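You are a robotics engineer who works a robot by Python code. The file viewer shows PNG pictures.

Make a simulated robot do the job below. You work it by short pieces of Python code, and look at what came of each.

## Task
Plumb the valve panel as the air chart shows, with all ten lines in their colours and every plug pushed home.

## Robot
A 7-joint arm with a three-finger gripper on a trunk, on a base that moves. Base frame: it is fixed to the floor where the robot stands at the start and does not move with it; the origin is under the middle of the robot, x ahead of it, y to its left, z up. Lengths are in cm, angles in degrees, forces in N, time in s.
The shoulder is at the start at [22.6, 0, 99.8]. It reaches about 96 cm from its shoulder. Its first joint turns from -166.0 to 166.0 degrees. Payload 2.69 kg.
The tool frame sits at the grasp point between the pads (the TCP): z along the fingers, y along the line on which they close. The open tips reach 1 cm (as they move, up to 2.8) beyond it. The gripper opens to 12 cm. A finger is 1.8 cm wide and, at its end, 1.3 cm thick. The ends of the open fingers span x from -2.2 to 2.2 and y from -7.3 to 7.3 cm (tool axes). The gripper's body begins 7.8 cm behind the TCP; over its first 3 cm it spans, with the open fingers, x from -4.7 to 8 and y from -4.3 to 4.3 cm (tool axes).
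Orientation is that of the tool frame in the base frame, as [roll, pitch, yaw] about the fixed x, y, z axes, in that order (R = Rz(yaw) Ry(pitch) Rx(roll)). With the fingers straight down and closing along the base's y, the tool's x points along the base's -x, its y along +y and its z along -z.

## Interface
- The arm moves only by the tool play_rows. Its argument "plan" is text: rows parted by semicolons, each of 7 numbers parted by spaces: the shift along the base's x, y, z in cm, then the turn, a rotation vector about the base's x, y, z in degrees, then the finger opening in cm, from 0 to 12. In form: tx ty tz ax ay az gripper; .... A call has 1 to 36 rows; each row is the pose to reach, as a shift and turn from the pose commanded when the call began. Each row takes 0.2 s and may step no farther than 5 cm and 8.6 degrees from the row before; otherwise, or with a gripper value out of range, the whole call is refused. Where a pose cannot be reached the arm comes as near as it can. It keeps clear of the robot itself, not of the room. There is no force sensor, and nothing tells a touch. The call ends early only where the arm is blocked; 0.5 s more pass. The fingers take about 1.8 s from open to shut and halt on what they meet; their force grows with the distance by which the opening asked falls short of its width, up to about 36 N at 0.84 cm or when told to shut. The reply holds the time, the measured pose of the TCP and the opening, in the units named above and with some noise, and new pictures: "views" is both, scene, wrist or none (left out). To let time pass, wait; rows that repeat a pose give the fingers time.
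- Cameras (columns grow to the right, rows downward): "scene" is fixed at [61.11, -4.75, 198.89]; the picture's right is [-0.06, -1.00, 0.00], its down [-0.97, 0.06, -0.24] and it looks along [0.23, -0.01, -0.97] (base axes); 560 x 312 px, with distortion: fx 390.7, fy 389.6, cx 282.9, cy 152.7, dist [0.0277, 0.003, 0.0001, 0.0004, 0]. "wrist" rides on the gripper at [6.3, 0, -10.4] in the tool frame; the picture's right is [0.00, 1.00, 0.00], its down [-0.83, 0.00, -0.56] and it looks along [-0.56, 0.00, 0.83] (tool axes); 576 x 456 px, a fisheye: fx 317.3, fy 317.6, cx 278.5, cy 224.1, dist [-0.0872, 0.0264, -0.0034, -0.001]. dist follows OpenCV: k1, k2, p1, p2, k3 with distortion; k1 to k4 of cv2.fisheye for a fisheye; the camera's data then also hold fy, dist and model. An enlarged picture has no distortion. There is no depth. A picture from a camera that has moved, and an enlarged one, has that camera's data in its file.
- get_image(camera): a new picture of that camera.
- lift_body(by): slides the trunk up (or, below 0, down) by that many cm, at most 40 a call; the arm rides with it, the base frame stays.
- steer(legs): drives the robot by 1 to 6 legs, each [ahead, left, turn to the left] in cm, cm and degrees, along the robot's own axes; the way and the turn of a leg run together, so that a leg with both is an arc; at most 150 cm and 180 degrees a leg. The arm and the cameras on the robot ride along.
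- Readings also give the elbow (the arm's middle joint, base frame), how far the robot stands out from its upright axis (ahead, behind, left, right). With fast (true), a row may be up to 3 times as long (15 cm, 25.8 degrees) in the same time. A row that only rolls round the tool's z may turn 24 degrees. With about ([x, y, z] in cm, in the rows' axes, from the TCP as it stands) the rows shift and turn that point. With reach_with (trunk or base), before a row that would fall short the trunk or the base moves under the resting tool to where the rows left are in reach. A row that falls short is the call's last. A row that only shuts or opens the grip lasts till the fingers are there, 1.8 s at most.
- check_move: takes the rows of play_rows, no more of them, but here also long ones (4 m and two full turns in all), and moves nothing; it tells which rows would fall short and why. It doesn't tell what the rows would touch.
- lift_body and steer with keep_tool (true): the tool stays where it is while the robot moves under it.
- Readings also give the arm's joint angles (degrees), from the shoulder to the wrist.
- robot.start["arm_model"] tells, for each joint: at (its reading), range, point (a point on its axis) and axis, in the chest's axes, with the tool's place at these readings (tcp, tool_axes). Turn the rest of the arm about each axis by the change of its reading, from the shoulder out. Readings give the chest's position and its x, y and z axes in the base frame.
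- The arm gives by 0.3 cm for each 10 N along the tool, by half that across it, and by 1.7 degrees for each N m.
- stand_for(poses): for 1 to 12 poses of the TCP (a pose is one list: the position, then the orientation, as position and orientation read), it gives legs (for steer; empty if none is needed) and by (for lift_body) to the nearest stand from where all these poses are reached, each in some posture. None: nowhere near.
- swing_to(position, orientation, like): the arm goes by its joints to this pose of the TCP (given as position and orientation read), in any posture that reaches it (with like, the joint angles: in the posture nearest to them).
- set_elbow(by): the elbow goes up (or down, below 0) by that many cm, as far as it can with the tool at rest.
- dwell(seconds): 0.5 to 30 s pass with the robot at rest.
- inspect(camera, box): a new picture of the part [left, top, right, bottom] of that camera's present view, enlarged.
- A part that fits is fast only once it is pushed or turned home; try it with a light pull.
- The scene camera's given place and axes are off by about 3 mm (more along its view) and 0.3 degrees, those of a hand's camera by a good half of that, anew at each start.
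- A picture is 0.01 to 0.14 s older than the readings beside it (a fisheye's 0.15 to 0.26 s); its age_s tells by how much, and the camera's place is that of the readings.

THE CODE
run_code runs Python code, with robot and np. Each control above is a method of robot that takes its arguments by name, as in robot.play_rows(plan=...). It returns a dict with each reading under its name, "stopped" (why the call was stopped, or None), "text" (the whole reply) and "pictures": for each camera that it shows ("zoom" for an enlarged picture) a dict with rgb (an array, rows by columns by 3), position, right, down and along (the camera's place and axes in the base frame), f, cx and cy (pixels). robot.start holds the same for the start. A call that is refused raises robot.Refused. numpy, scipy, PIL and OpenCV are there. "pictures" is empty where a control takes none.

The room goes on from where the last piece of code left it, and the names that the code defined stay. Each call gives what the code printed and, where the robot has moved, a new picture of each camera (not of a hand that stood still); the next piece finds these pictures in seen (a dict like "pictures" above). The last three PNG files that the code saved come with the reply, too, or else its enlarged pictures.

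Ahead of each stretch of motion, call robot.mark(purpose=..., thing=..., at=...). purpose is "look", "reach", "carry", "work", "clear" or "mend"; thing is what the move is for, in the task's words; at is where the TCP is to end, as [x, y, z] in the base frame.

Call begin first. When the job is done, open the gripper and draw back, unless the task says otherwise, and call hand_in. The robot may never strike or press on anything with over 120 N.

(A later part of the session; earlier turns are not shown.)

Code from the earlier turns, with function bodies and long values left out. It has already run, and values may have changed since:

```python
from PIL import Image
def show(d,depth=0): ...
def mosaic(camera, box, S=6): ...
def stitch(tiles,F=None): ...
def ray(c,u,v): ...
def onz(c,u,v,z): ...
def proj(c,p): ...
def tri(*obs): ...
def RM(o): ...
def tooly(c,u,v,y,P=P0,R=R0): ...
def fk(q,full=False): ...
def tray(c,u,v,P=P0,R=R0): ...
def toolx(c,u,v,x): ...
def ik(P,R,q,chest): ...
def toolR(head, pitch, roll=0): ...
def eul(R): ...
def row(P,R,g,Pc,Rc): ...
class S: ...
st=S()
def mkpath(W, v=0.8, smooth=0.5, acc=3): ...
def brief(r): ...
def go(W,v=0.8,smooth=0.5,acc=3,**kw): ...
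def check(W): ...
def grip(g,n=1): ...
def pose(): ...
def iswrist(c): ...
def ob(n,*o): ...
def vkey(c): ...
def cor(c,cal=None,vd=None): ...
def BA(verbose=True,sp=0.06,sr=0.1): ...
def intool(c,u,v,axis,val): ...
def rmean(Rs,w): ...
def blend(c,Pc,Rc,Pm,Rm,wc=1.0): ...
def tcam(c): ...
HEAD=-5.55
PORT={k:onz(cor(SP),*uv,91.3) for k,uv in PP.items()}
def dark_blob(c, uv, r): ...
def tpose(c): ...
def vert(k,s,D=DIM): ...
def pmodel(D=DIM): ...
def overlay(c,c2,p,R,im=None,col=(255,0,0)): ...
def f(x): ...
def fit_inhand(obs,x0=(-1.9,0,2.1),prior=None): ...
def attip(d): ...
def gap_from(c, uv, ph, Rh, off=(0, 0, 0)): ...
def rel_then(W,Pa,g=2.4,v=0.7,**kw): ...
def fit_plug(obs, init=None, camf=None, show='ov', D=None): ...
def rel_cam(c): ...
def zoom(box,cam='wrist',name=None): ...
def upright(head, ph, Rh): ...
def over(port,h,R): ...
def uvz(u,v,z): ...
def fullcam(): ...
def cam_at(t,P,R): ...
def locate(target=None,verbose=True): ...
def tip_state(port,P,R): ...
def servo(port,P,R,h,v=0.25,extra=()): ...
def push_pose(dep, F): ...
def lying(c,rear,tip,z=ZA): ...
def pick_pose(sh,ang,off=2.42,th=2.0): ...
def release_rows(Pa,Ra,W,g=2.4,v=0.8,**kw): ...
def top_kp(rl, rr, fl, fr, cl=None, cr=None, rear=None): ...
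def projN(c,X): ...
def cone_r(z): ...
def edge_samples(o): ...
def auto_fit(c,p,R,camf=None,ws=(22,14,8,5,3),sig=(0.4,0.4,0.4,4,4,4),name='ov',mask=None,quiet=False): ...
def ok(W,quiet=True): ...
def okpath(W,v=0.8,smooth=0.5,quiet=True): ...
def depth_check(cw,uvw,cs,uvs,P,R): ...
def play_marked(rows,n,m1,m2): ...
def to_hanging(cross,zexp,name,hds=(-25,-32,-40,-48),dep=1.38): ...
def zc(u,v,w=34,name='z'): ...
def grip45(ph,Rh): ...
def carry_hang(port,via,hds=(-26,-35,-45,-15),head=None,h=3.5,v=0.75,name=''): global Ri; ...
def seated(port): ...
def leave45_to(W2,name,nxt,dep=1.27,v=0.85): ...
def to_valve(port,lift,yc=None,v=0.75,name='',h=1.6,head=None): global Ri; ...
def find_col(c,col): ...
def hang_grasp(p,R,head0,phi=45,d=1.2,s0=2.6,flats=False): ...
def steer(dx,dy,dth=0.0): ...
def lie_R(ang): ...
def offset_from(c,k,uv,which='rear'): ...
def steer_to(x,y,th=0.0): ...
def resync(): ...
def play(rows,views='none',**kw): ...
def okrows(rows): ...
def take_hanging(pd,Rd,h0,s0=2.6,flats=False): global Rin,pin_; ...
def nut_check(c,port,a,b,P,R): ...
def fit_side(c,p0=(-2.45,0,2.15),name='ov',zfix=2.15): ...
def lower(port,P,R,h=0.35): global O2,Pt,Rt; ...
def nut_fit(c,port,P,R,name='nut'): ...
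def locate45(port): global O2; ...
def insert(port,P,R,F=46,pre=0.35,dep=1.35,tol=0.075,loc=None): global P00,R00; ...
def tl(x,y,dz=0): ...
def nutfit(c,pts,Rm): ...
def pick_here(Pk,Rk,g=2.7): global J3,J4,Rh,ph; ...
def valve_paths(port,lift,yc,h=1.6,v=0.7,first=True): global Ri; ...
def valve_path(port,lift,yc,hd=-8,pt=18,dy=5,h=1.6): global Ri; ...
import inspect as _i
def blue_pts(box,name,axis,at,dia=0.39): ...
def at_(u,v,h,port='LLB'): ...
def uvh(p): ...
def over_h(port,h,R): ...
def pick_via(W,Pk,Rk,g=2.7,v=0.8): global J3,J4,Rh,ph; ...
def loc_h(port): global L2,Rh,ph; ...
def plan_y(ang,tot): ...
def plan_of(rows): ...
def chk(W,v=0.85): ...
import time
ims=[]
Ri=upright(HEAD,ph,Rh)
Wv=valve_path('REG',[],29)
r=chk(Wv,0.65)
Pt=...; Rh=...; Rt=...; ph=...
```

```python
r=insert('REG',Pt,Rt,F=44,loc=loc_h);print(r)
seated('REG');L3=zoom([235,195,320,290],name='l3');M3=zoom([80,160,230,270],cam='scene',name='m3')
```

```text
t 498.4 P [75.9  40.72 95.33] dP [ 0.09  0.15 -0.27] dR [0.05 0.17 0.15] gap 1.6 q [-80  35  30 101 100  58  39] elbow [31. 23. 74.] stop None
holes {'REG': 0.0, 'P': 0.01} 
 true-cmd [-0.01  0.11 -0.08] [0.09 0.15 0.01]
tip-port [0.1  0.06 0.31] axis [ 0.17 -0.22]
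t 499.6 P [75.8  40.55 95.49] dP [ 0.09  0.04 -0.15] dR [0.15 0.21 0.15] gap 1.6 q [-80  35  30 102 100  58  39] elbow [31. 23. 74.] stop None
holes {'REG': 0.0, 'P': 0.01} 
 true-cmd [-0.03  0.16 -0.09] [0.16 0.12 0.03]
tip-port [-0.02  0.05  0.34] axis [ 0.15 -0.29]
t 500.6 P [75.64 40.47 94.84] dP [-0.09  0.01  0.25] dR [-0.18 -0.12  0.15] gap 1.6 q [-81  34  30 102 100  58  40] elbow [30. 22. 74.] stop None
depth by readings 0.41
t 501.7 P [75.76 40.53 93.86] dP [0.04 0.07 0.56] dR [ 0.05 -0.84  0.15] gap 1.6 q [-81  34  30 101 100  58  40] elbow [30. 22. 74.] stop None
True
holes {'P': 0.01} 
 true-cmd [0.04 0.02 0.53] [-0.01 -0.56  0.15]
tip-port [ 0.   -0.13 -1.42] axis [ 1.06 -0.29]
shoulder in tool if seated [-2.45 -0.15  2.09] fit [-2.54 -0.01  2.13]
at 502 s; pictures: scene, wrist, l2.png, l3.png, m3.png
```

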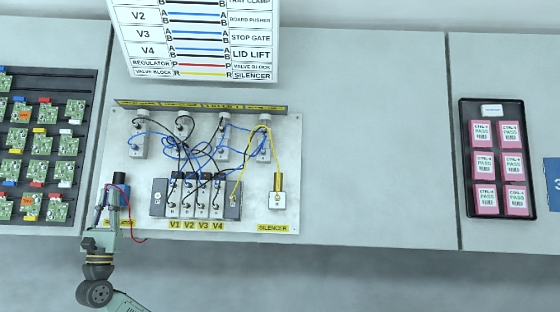

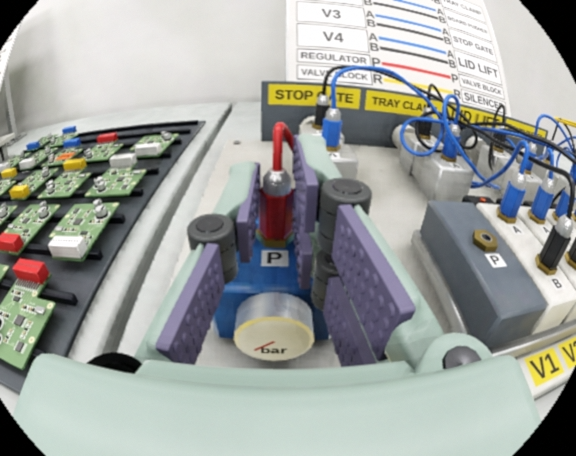

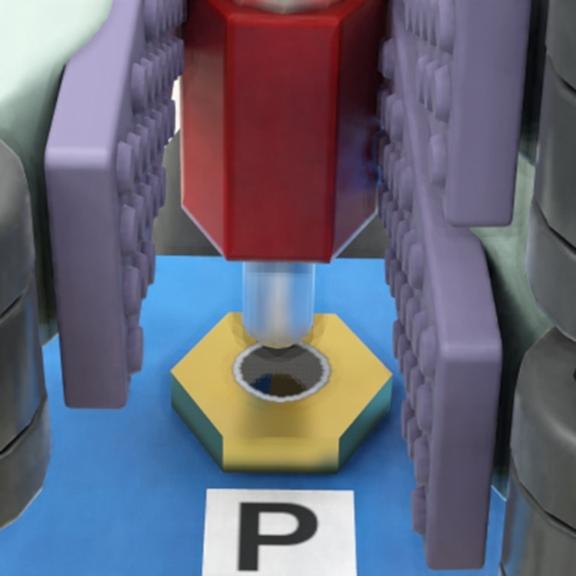

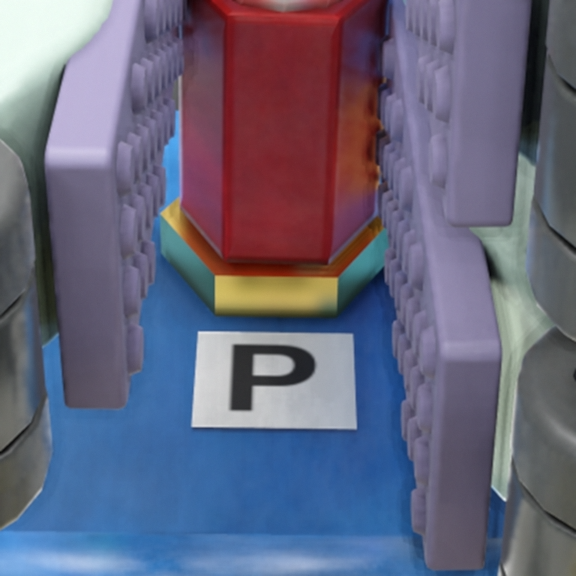

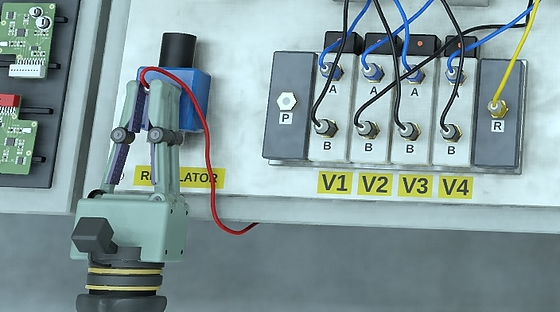

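```python
cross=onz(cor(M3),232,232,84);cross[0]=62.0+0.095*(cross[1]-5)+0.3;cross[2]=86.3;print(cross,onz(cor(M3),218,222,86.3),onz(cor(M3),257,223,72))
hd=to_hanging(cross,62.5,'red line REGULATOR P - VALVE BLOCK P',hds=(-20,-28,-12,-34),dep=1.35)
if hd is not None:
    Fc=fullcam();u,v=find_col(Fc,'red');print(u,v);N1=zc(u,v-6,name='n1')
```

```text
[65.23 35.86 86.3 ] [65.21 36.45 86.3 ] [65.39 37.35 72.  ]
heading -20
t 502.8 P [75.74 40.56 93.83] dP [ 0.01  0.1  -0.13] dR [-0.04  0.08  0.25] gap 2.45 q [-80  34  30 101 100  57  41] elbow [30. 22. 74.] stop None
t 506.3 P [60.23 37.88 68.93] dP [ 0.   -0.23 -0.27] dR [ 0.1   0.07 -0.03] gap 3.32 q [-103   26   47  103  117   97   54] elbow [23. 18. 71.] stop None
295.9319371727749 151.87958115183247
at 506 s; pictures: scene, wrist, n1.png
```

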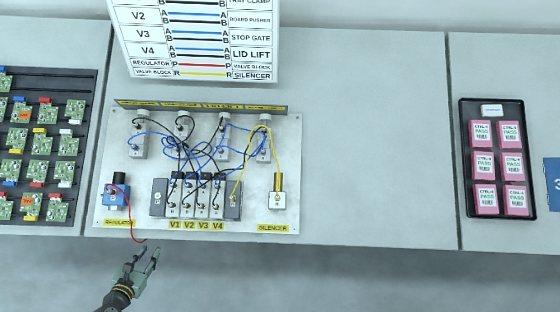

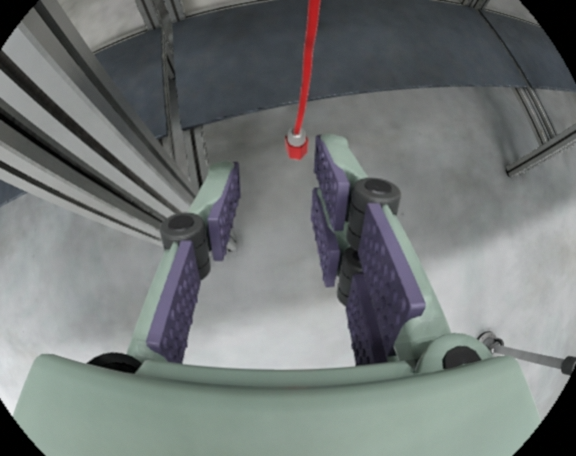

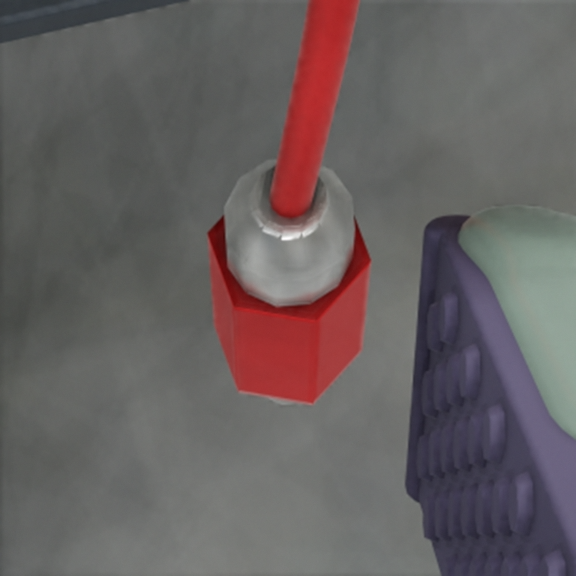

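```python
robot.dwell(seconds=0.5)
Fc=fullcam();u,v=find_col(Fc,'red');print(u,v);N1=zc(u,v-6,name='n1');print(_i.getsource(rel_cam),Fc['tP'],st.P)
```

```text
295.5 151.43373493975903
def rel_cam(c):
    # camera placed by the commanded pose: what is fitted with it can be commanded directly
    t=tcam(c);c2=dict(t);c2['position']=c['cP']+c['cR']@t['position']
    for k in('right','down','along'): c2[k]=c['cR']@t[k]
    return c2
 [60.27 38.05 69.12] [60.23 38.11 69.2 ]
at 507 s; pictures: scene, wrist, n1.png
```

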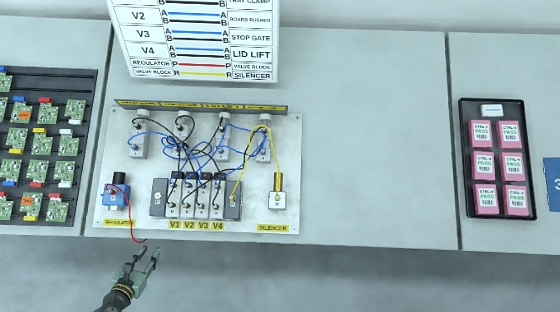

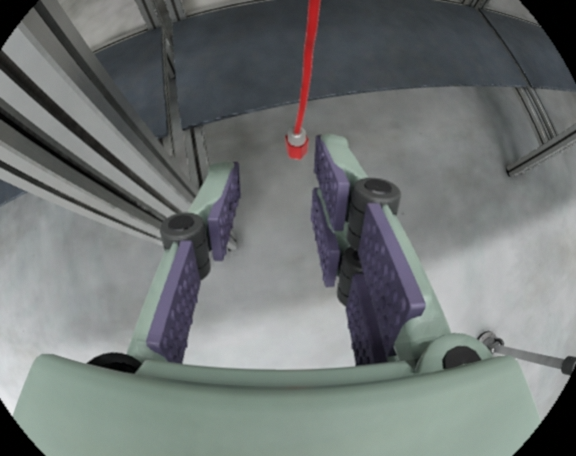

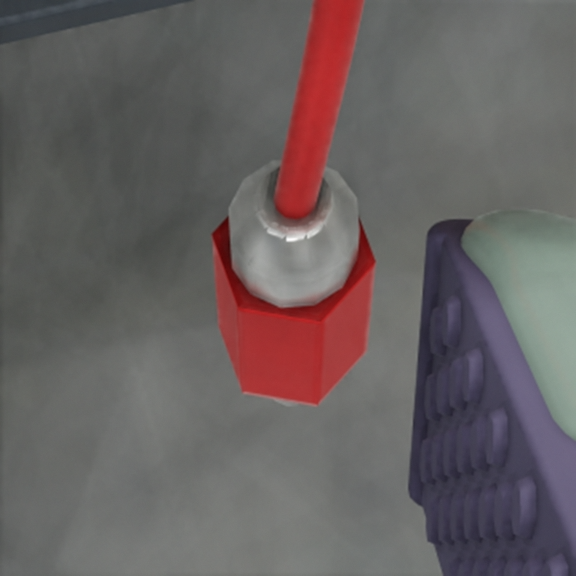

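```python
pd,Rd=fit_plug([(N1,[(0,1,213,234),(1,1,238,306),(2,1,323,321),(3,1,376,262),(0,0,219,328),(1,0,242,392),(2,0,318,405),(3,0,367,351),('rear',297,199)])],camf=rel_cam,show=None)
p_,R_=auto_fit(N1,pd,Rd,camf=rel_cam,ws=(4,3),name='ov')
Pg,Rg,fw=hang_grasp(pd,Rd,hd);print(Pg,st.P)
```

```text
shoulder [65.99 34.47 59.86] +- [0.04 0.02 0.09] axis [-0.8   3.54 57.19] +-0.3 res [ 0.3 -0.5  2.1  1.1 -1.   0.1  0.4 -1.  -0.1 -2.   1.1  1.1 -0.9  1.  -0.7  0.4 -1.2 -0.1]
fit [66.01 34.47 59.88] axis [-1.33  3.82 57.16] n 88 inl 69 med 0.42
heading -31
[64.97 35.28 63.53] [60.23 38.11 69.2 ]
at 507 s; pictures: ov.png
```

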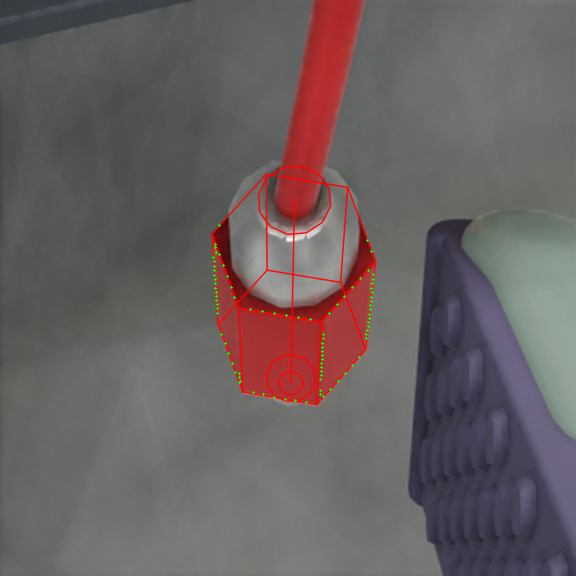

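```python
N2=take_hanging(pd+0.12*fw,Rd,hd,s0=2.65)
```

```text
heading -31
every row is in reach
t 509.3 P [65.19 35.05 63.48] dP [ 0.12 -0.17 -0.11] dR [-0.09 -0.11  0.13] gap 1.59 q [-96  28  49  90 112  92  64] elbow [26. 20. 72.] stop None
at 509 s; pictures: scene, wrist, inhand.png
```

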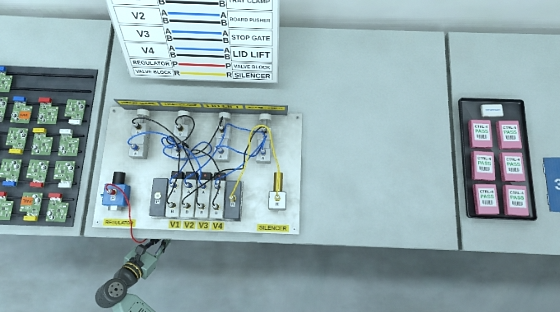

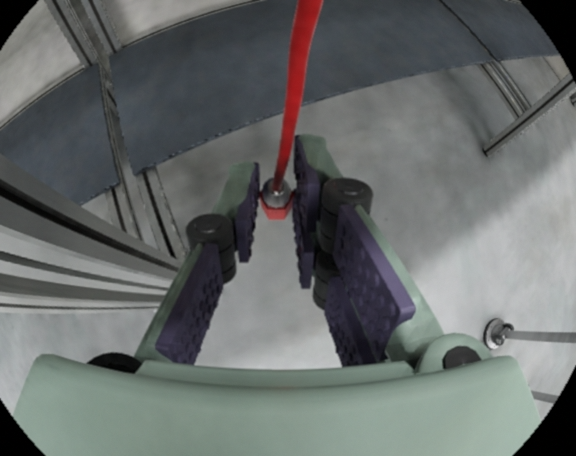

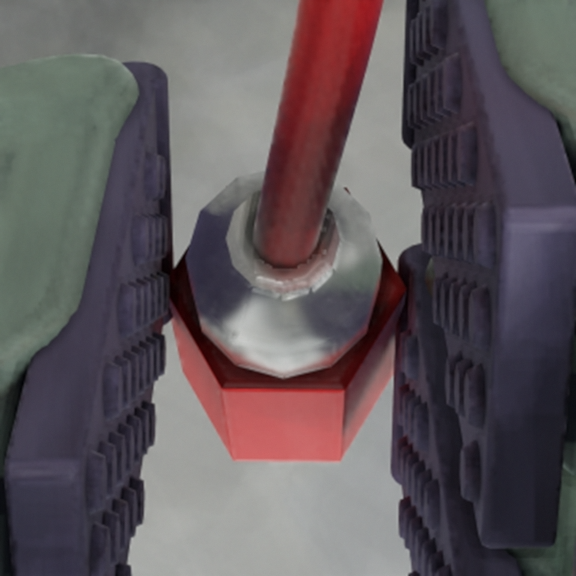

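```python
ph,Rh=fit_plug([(N2,[(0,1,166,288),(1,1,222,388),(2,1,345,390),(3,1,406,291),(1,0,233,459),(2,0,341,461),('rear',286,235)])],camf=tcam,show=None);grip45(ph,Rh)
p_,R_=auto_fit(N2,ph,Rh,name='ov2',ws=(5,3));grip45(p_,R_)
M1=zoom([95,130,215,250],cam='scene',name='m1')
```

```text
shoulder [-2.06  0.04  3.52] +- [0.03 0.01 0.05] axis [ 40.78  -0.36 -40.25] +-0.4 res [-0.5 -2.9  1.2 -0.5  0.1 -0.5  0.8 -2.   1.   1.2 -1.6  1.  -1.1  3.8]
s0 2.89 d 1.31  finger corner above shoulder 0.40
fit [-2.03  0.03  3.5 ] axis [ 40.44  -0.29 -40.59] n 95 inl 81 med 0.31
s0 2.88 d 1.34  finger corner above shoulder 0.38
at 509 s; pictures: ov2.png, m1.png
```

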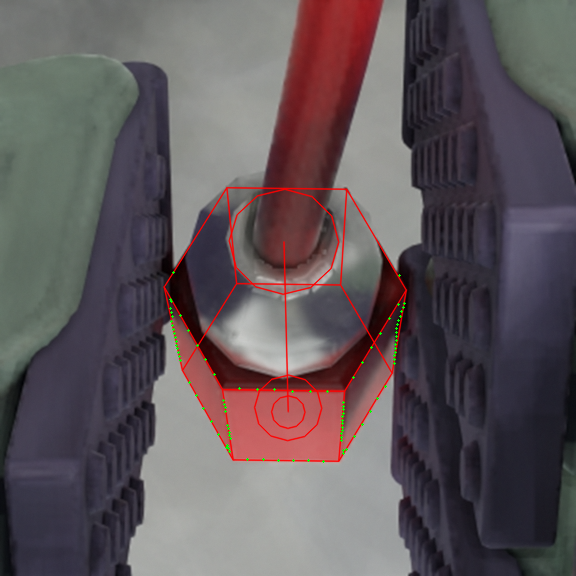

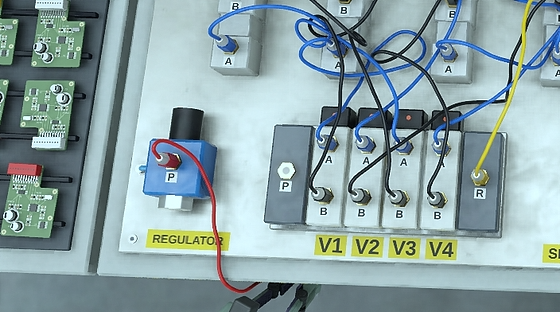

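```python
ph=(ph+p_)/2;Rh=rmean([Rh,R_],[1,1])
okk=carry_hang('P',[(-3,9.5,121),(7.5,8.5,121),(6,6.5,111),(-1,4.8,104)],hds=(-28,-22,-34,-15),head=-15,name='red line REGULATOR P - VALVE BLOCK P',h=3.5)
if okk:
    Pt,Rt=locate('P');tip_state('P',Pt,Rt);O1=zoom([197,130,357,330],name='o1');M1=zoom([85,110,235,250],cam='scene',name='m1')
```

```text
every row is in reach
t 516.1 P [75.01 28.4  99.79] dP [-0.12 -0.13 -0.31] dR [-0.15  0.17  0.27] gap 1.59 q [-85  73  53 106  97  85   3] elbow [31. 35. 94.] stop None
holes {'P': 0.0} 
 true-cmd [ 0.02 -0.05 -0.19] [-0.09  0.12  0.16]
tip-port [ 0.01 -0.05  3.31] axis [0.12 0.09]
at 516 s; pictures: scene, wrist, o1.png, m1.png
```

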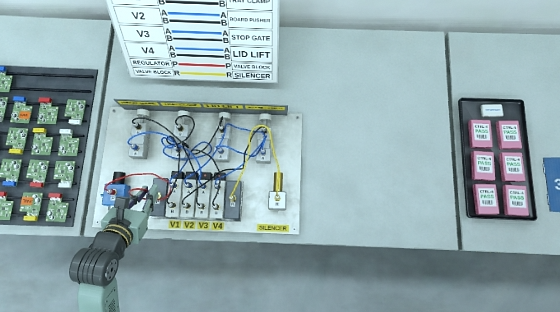

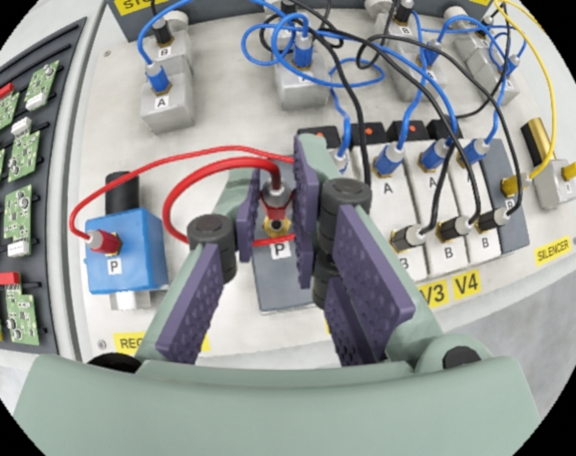

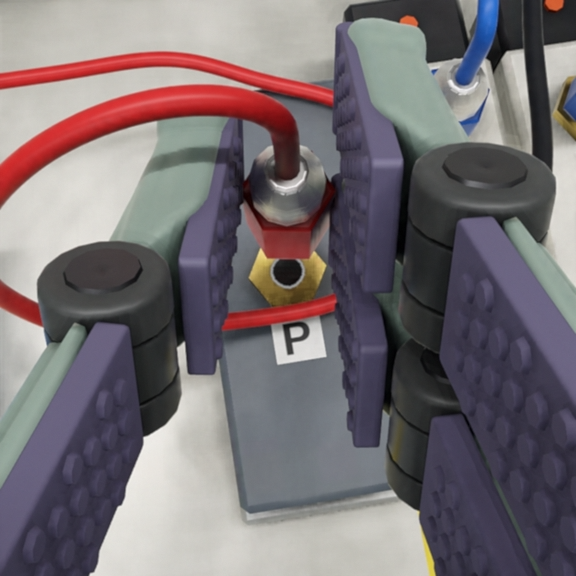

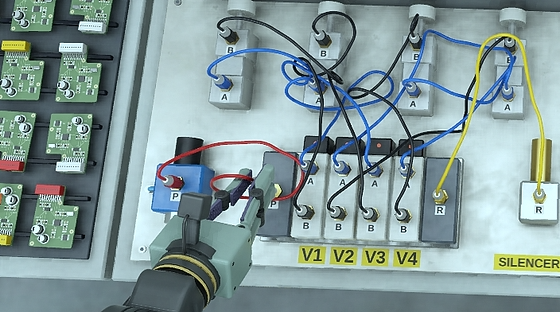

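```python
rows=mkpath([(over('P',0.55,Ri)+[0,0.03,0],Ri,0)],0.22,0.1,1);play(rows+[rows[-1]]*2)
Pt,Rt=locate45('P');O1=zoom([197,130,357,330],name='o1');M1=zoom([130,170,190,215],cam='scene',name='m1')
```

```text
t 517.4 P [75.22 28.65 96.99] dP [ 0.09  0.09 -0.16] dR [-0.02  0.35  0.24] gap 1.59 q [-86  70  55 107  99  83   4] elbow [30. 35. 92.] stop None
holes {} 
 true-cmd [ 0.03  0.02 -0.09] [-0.04  0.2   0.17]
nut offset [-0.01  0.01] points 34 good True
tip-port [0.02 0.04 0.46] axis [0.2  0.04]
at 517 s; pictures: scene, wrist, nut.png, o1.png, m1.png
```

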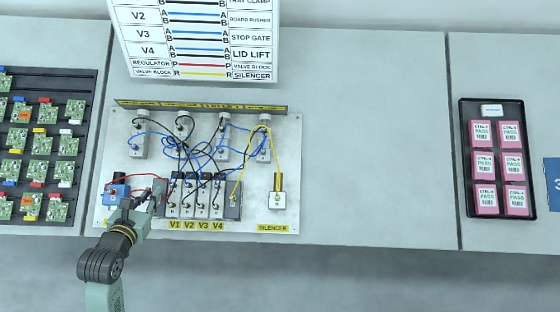

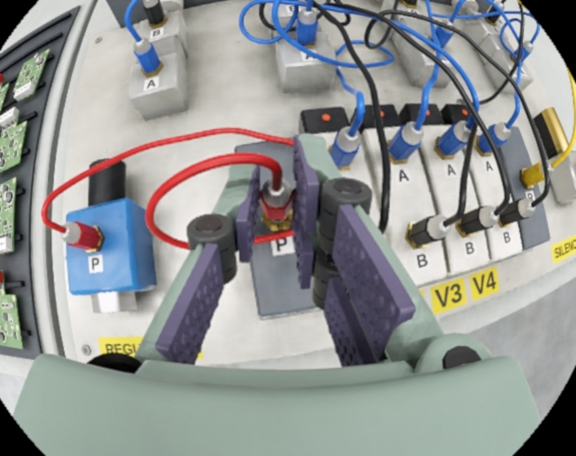

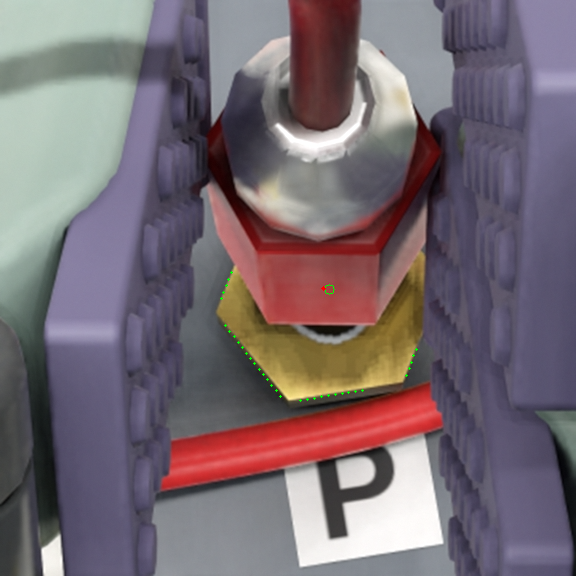

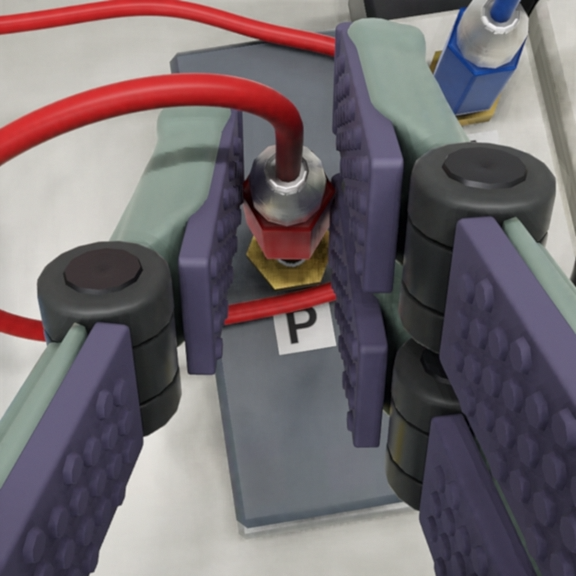

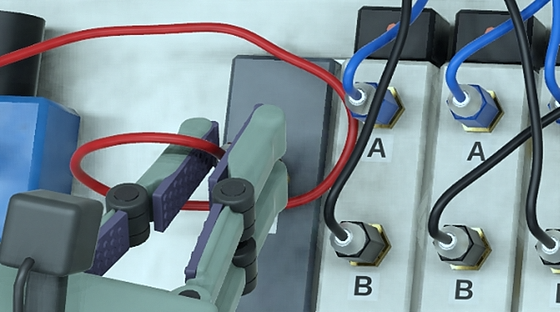

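```python
r=insert('P',Pt,Rt,loc=locate45,F=44);print(r)
seated('P');O2=zoom([237,175,307,255],name='o1');M1=zoom([130,170,190,215],cam='scene',name='m1')
```

```text
t 518.3 P [75.17 28.5  96.08] dP [ 0.01 -0.    0.17] dR [-0.17 -0.17  0.24] gap 1.59 q [-87  69  56 108 100  82   4] elbow [30. 34. 91.] stop None
depth by readings 0.46
t 519.6 P [75.01 28.45 95.43] dP [-0.41  0.02  1.07] dR [-0.17 -0.94  0.45] gap 1.59 q [-87  68  56 108 100  82   4] elbow [29. 34. 91.] stop None
True
holes {} 
 true-cmd [-0.26  0.08  0.74] [-0.11 -0.65  0.32]
tip-port [ 0.03  0.01 -1.51] axis [ 0.1  -0.11]
shoulder in tool if seated [-1.94  0.05  3.36] fit [-2.05  0.03  3.51]
at 520 s; pictures: scene, wrist, o1.png, m1.png
```

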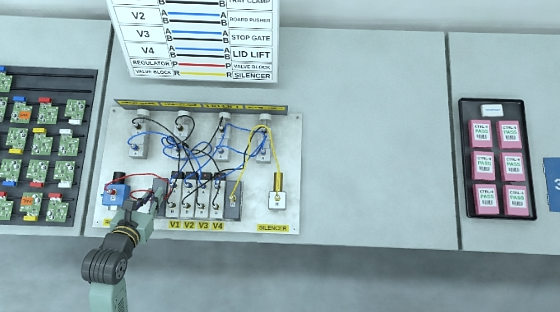

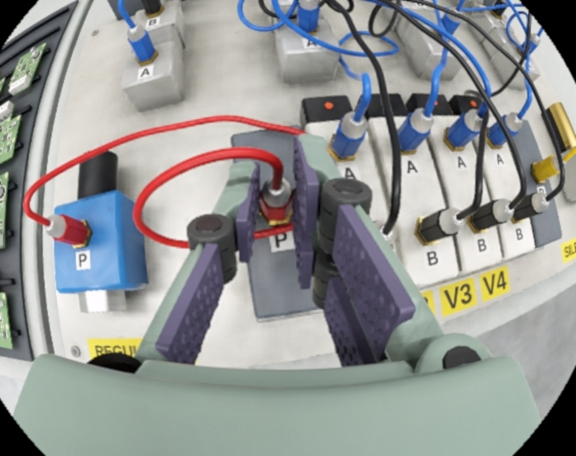

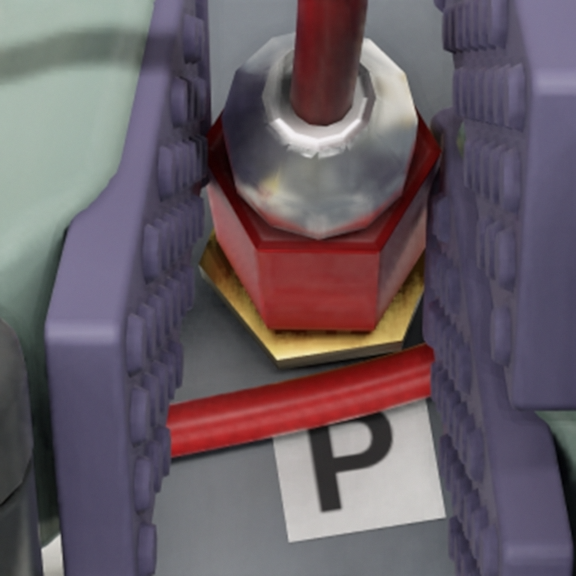

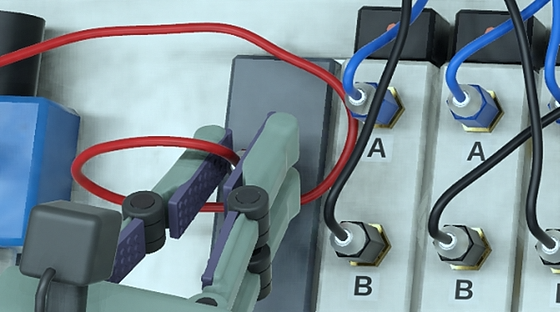

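```python
Pa,Ra,_=push_pose(1.33,0)
W=[(Pa-6*Ra[:,2],Ra,2.6),([66,29,106],toolR(-13,38),5.0),([59,20,104],toolR(-8,10),11.0)]
rows=release_rows(Pa,Ra,W,g=2.4,v=0.8)
t=robot.check_move(plan=plan_of(rows))['text'];print(t)
if 'every row' in t:
    robot.mark(purpose='clear',thing='red line, plug in the valve block',at=[59.0,20.0,104.0])
    play(rows+[rows[-1]])
    Fw=fullcam();Image.fromarray(Fw['rgb']).resize((1152,912),Image.BICUBIC).save('fw.png')
    SM=stitch(mosaic('scene',[90,95,310,240]));Image.fromarray(SM['rgb']).save('sm.png')
```

```text
would fall short: row 15 (row 15: joint 4 at its end (1 is at the shoulder); short by 0.9 cm and 2.0 degrees; the last pose is in reach with the trunk moved by -5.0 cm; with reach_with the robot looks for a place from which the rows are in reach)
at 520 s; pictures: scene, wrist
```

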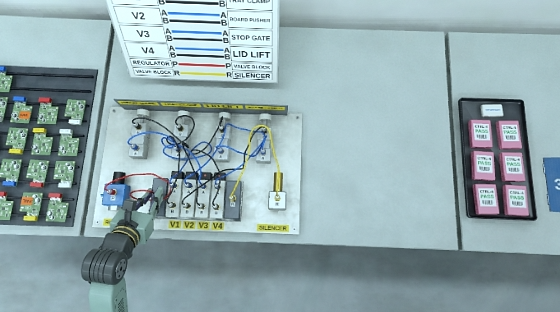

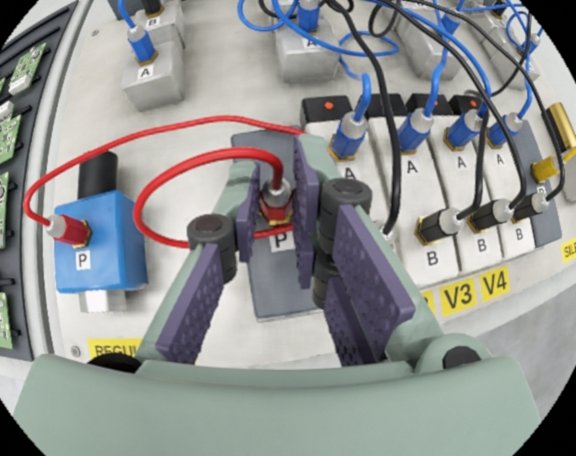

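```python
W=[(Pa-6*Ra[:,2],Ra,2.6),([66.5,30,105.5],toolR(-15,38),5.0),([61,28,104],toolR(-16,10),11.0)]
rows=release_rows(Pa,Ra,W,g=2.4,v=0.8)
t=robot.check_move(plan=plan_of(rows))['text'];print(t)
if 'every row' in t:
    robot.mark(purpose='clear',thing='red line, plug in the valve block',at=[61.0,28.0,104.0])
    play(rows+[rows[-1]])
    Fw=fullcam();Image.fromarray(Fw['rgb']).resize((1152,912),Image.BICUBIC).save('fw.png')
    SM=stitch(mosaic('scene',[90,95,310,240]));Image.fromarray(SM['rgb']).save('sm.png')
```

```text
every row is in reach
t 523.4 P [ 61.09  27.97 103.99] dP [ 0.09 -0.03 -0.01] dR [-0.02  0.11  0.1 ] gap 10.98 q [-105   43   41  129   87   73   15] elbow [20. 27. 78.] stop None
at 523 s; pictures: scene, wrist, fw.png, sm.png
```

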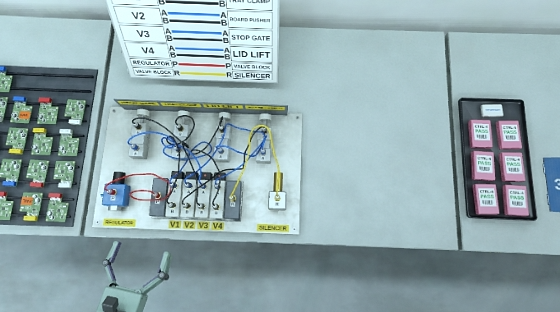

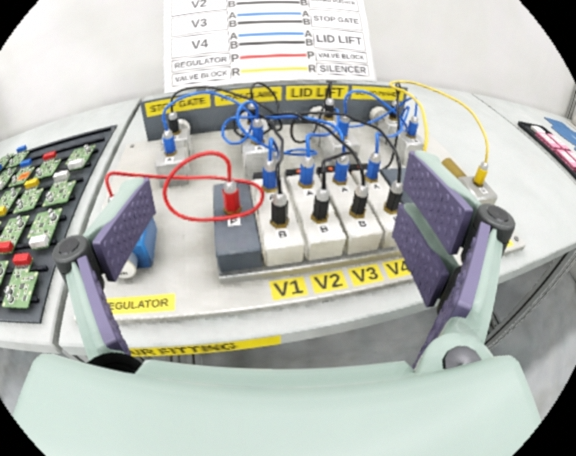

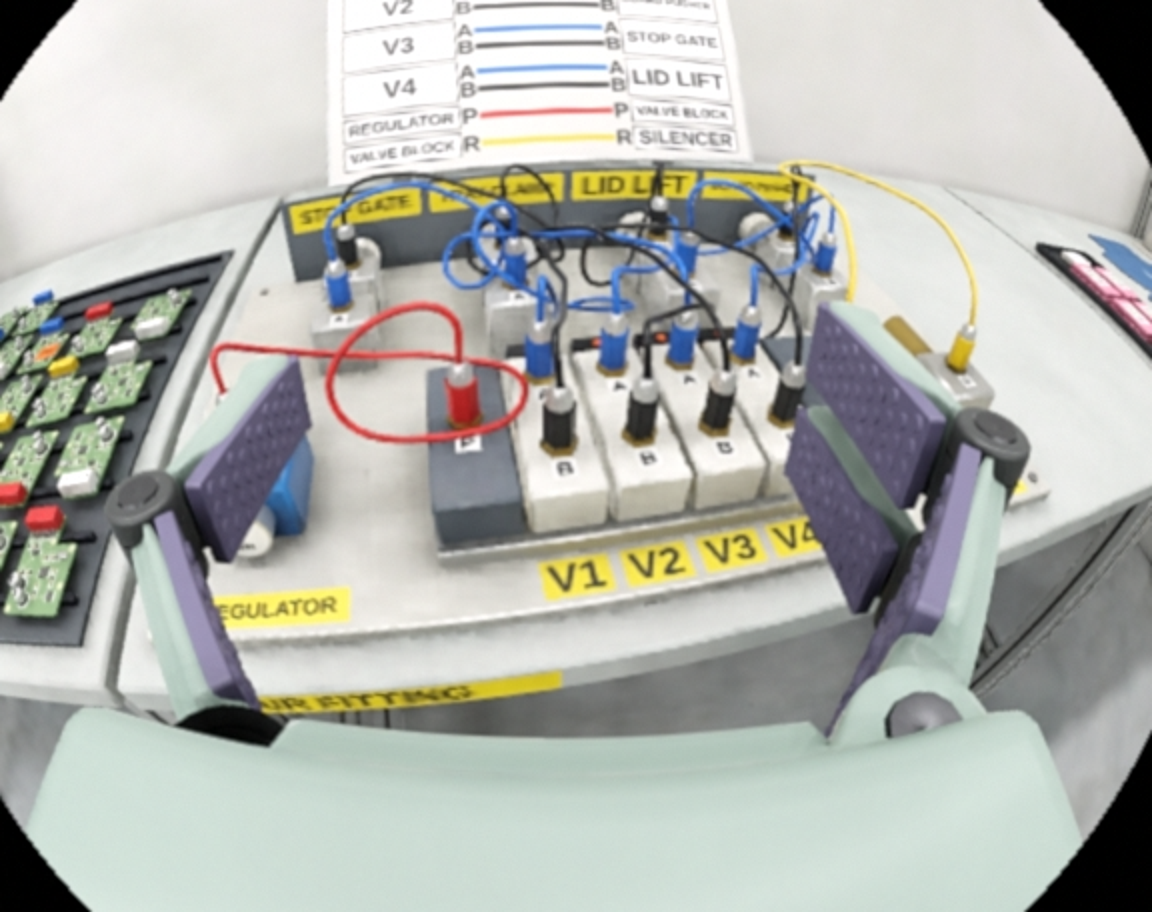

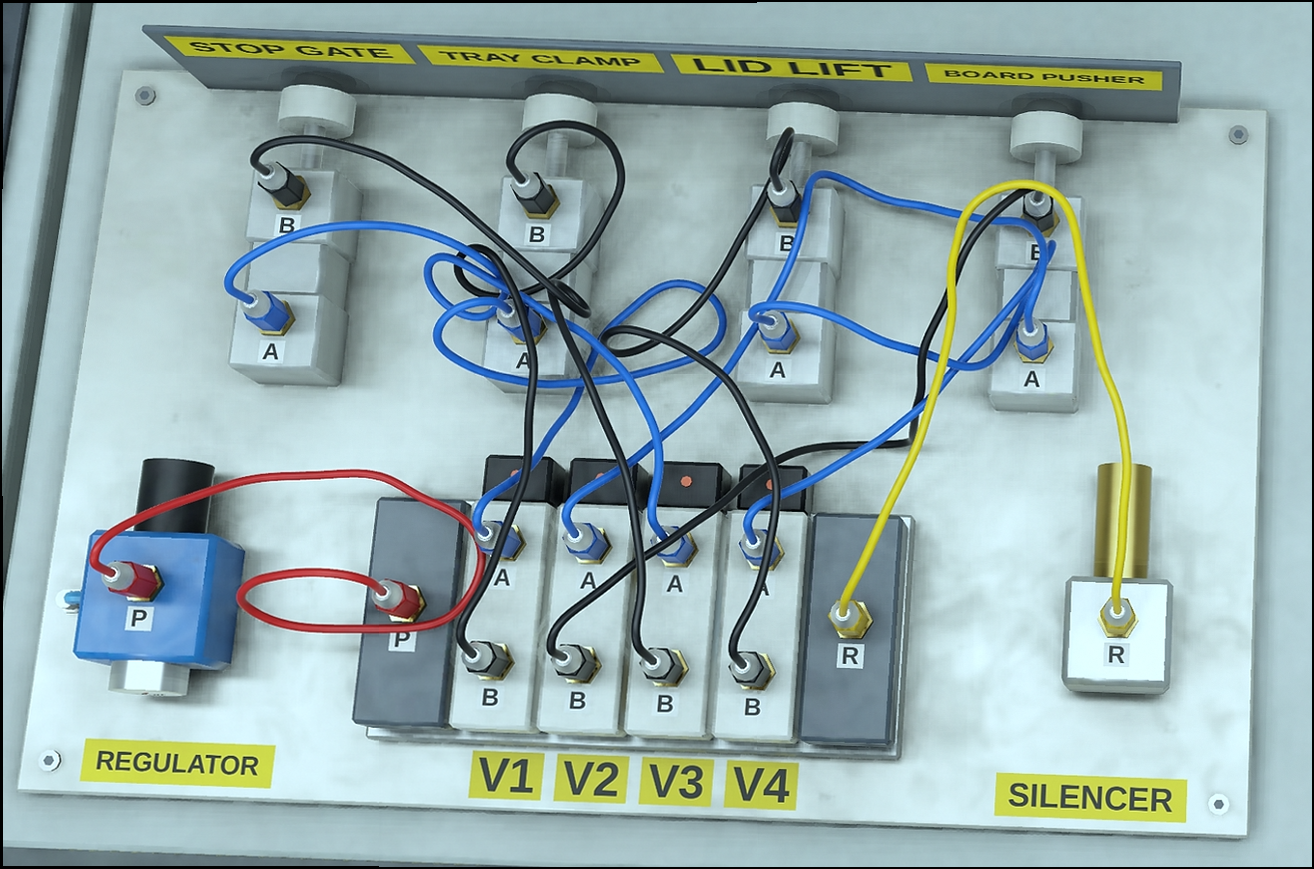

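```python
from PIL import ImageDraw
c2=cor(Fw,None,{});tiles=[];tiles2=[]
order=['SGB','TCB','LLB','BPB','P','SGA','TCA','LLA','BPA','SIL','V1A','V2A','V3A','V4A','R','V1B','V2B','V3B','V4B','REG']
for k in order:
    p=PORT[k]+[0,0,0.9];uv=proj(c2,p)
    z=zoom([uv[0]-24,uv[1]-24,uv[0]+24,uv[1]+24]);zz=cor(z,None,{});u=proj(zz,p);s=z['f']/((p-zz['position'])@zz['along'])*2.3
    im=Image.fromarray(z['rgb']).crop((int(u[0]-s),int(u[1]-s),int(u[0]+s),int(u[1]+s))).resize((280,280),Image.BICUBIC)
    ImageDraw.Draw(im).text((4,4),k,fill=(255,0,255));tiles.append(np.array(im))
Image.fromarray(np.vstack([np.hstack(tiles[i:i+5]) for i in range(0,20,5)])).save('seats.png')
C1=zoom([155,0,385,95],name='c1');C2=zoom([100,0,290,90],cam='scene',name='c2')
```

```text
at 523 s; pictures: seats.png, c1.png, c2.png
```

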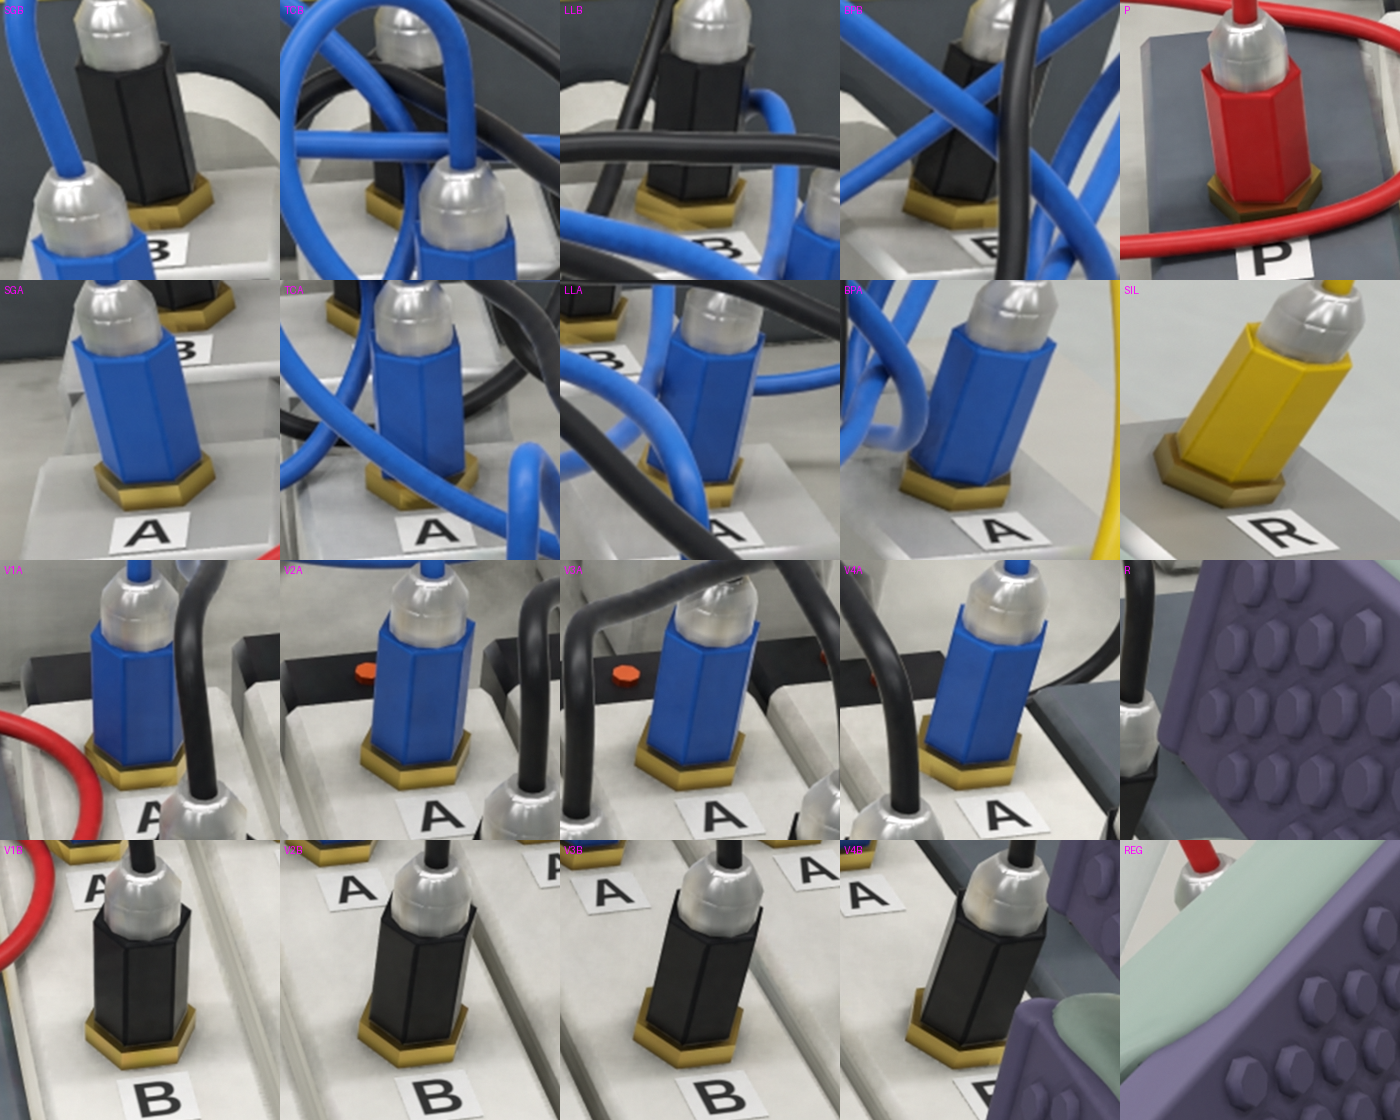

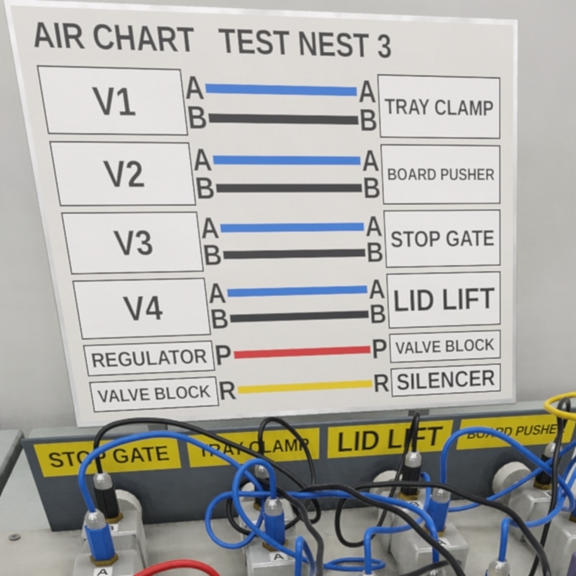

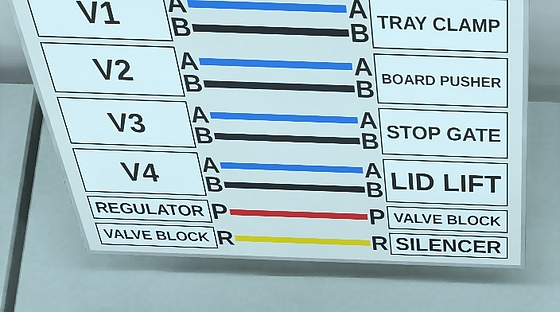

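```python
tiles=[]
for k in ['TCB','LLB','SGB']:
    p=PORT[k]+[0,0,1.1];uv=proj(c2,p)
    z=zoom([uv[0]-24,uv[1]-24,uv[0]+24,uv[1]+24]);zz=cor(z,None,{});u=proj(zz,p);s=z['f']/((p-zz['position'])@zz['along'])*2.4
    im=Image.fromarray(z['rgb']).crop((int(u[0]-s),int(u[1]-s),int(u[0]+s),int(u[1]+s))).resize((500,500),Image.BICUBIC)
    tiles.append((255*(np.array(im)/255.)**0.7).astype(np.uint8))
Image.fromarray(np.hstack(tiles)).save('seats.png')
S1=robot.get_image(camera='scene')['pictures']['scene']
Image.fromarray(np.vstack([robot.start['pictures']['scene']['rgb'],S1['rgb']])).resize((1120,1248),Image.LANCZOS).save('s0.png')
```

```text
at 523 s; pictures: seats.png, s0.png
```

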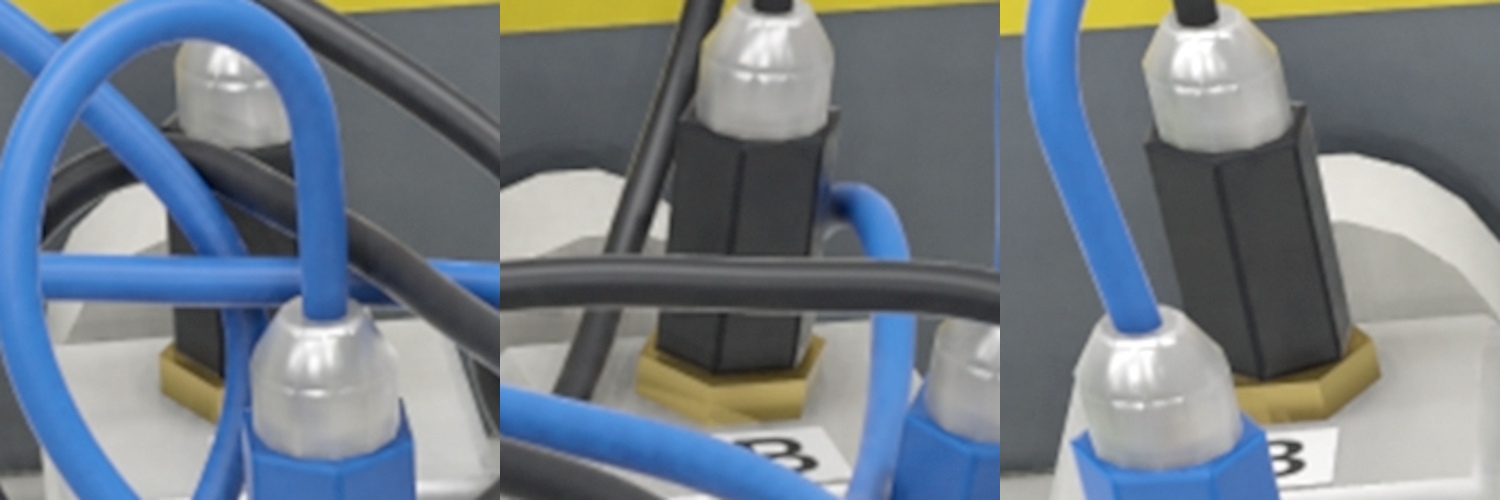

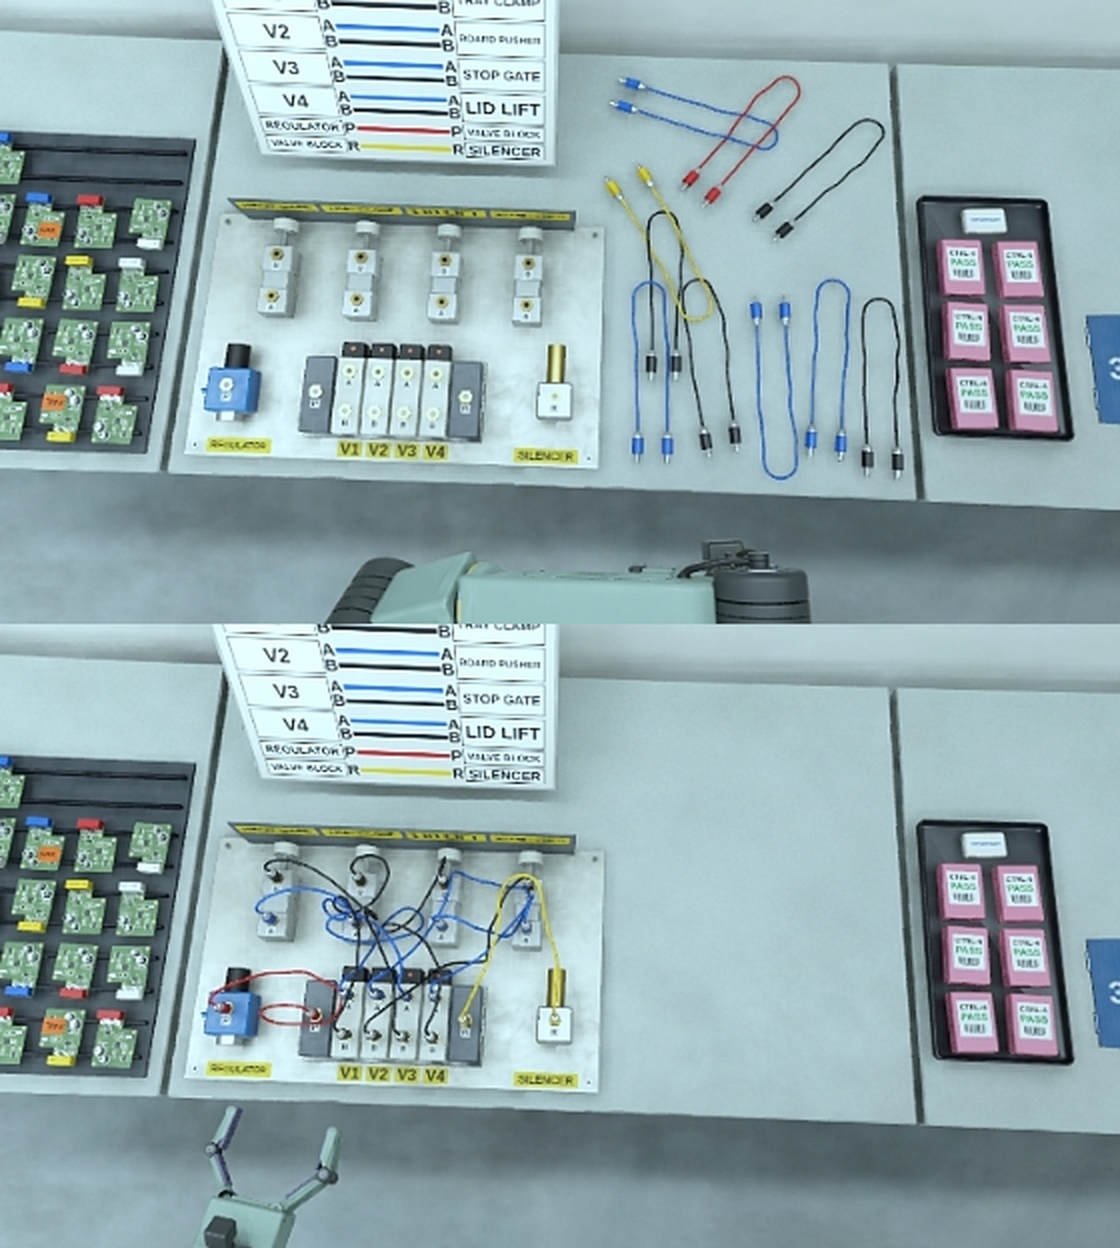

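Request:
hand_in()

```text
Handed in.
```

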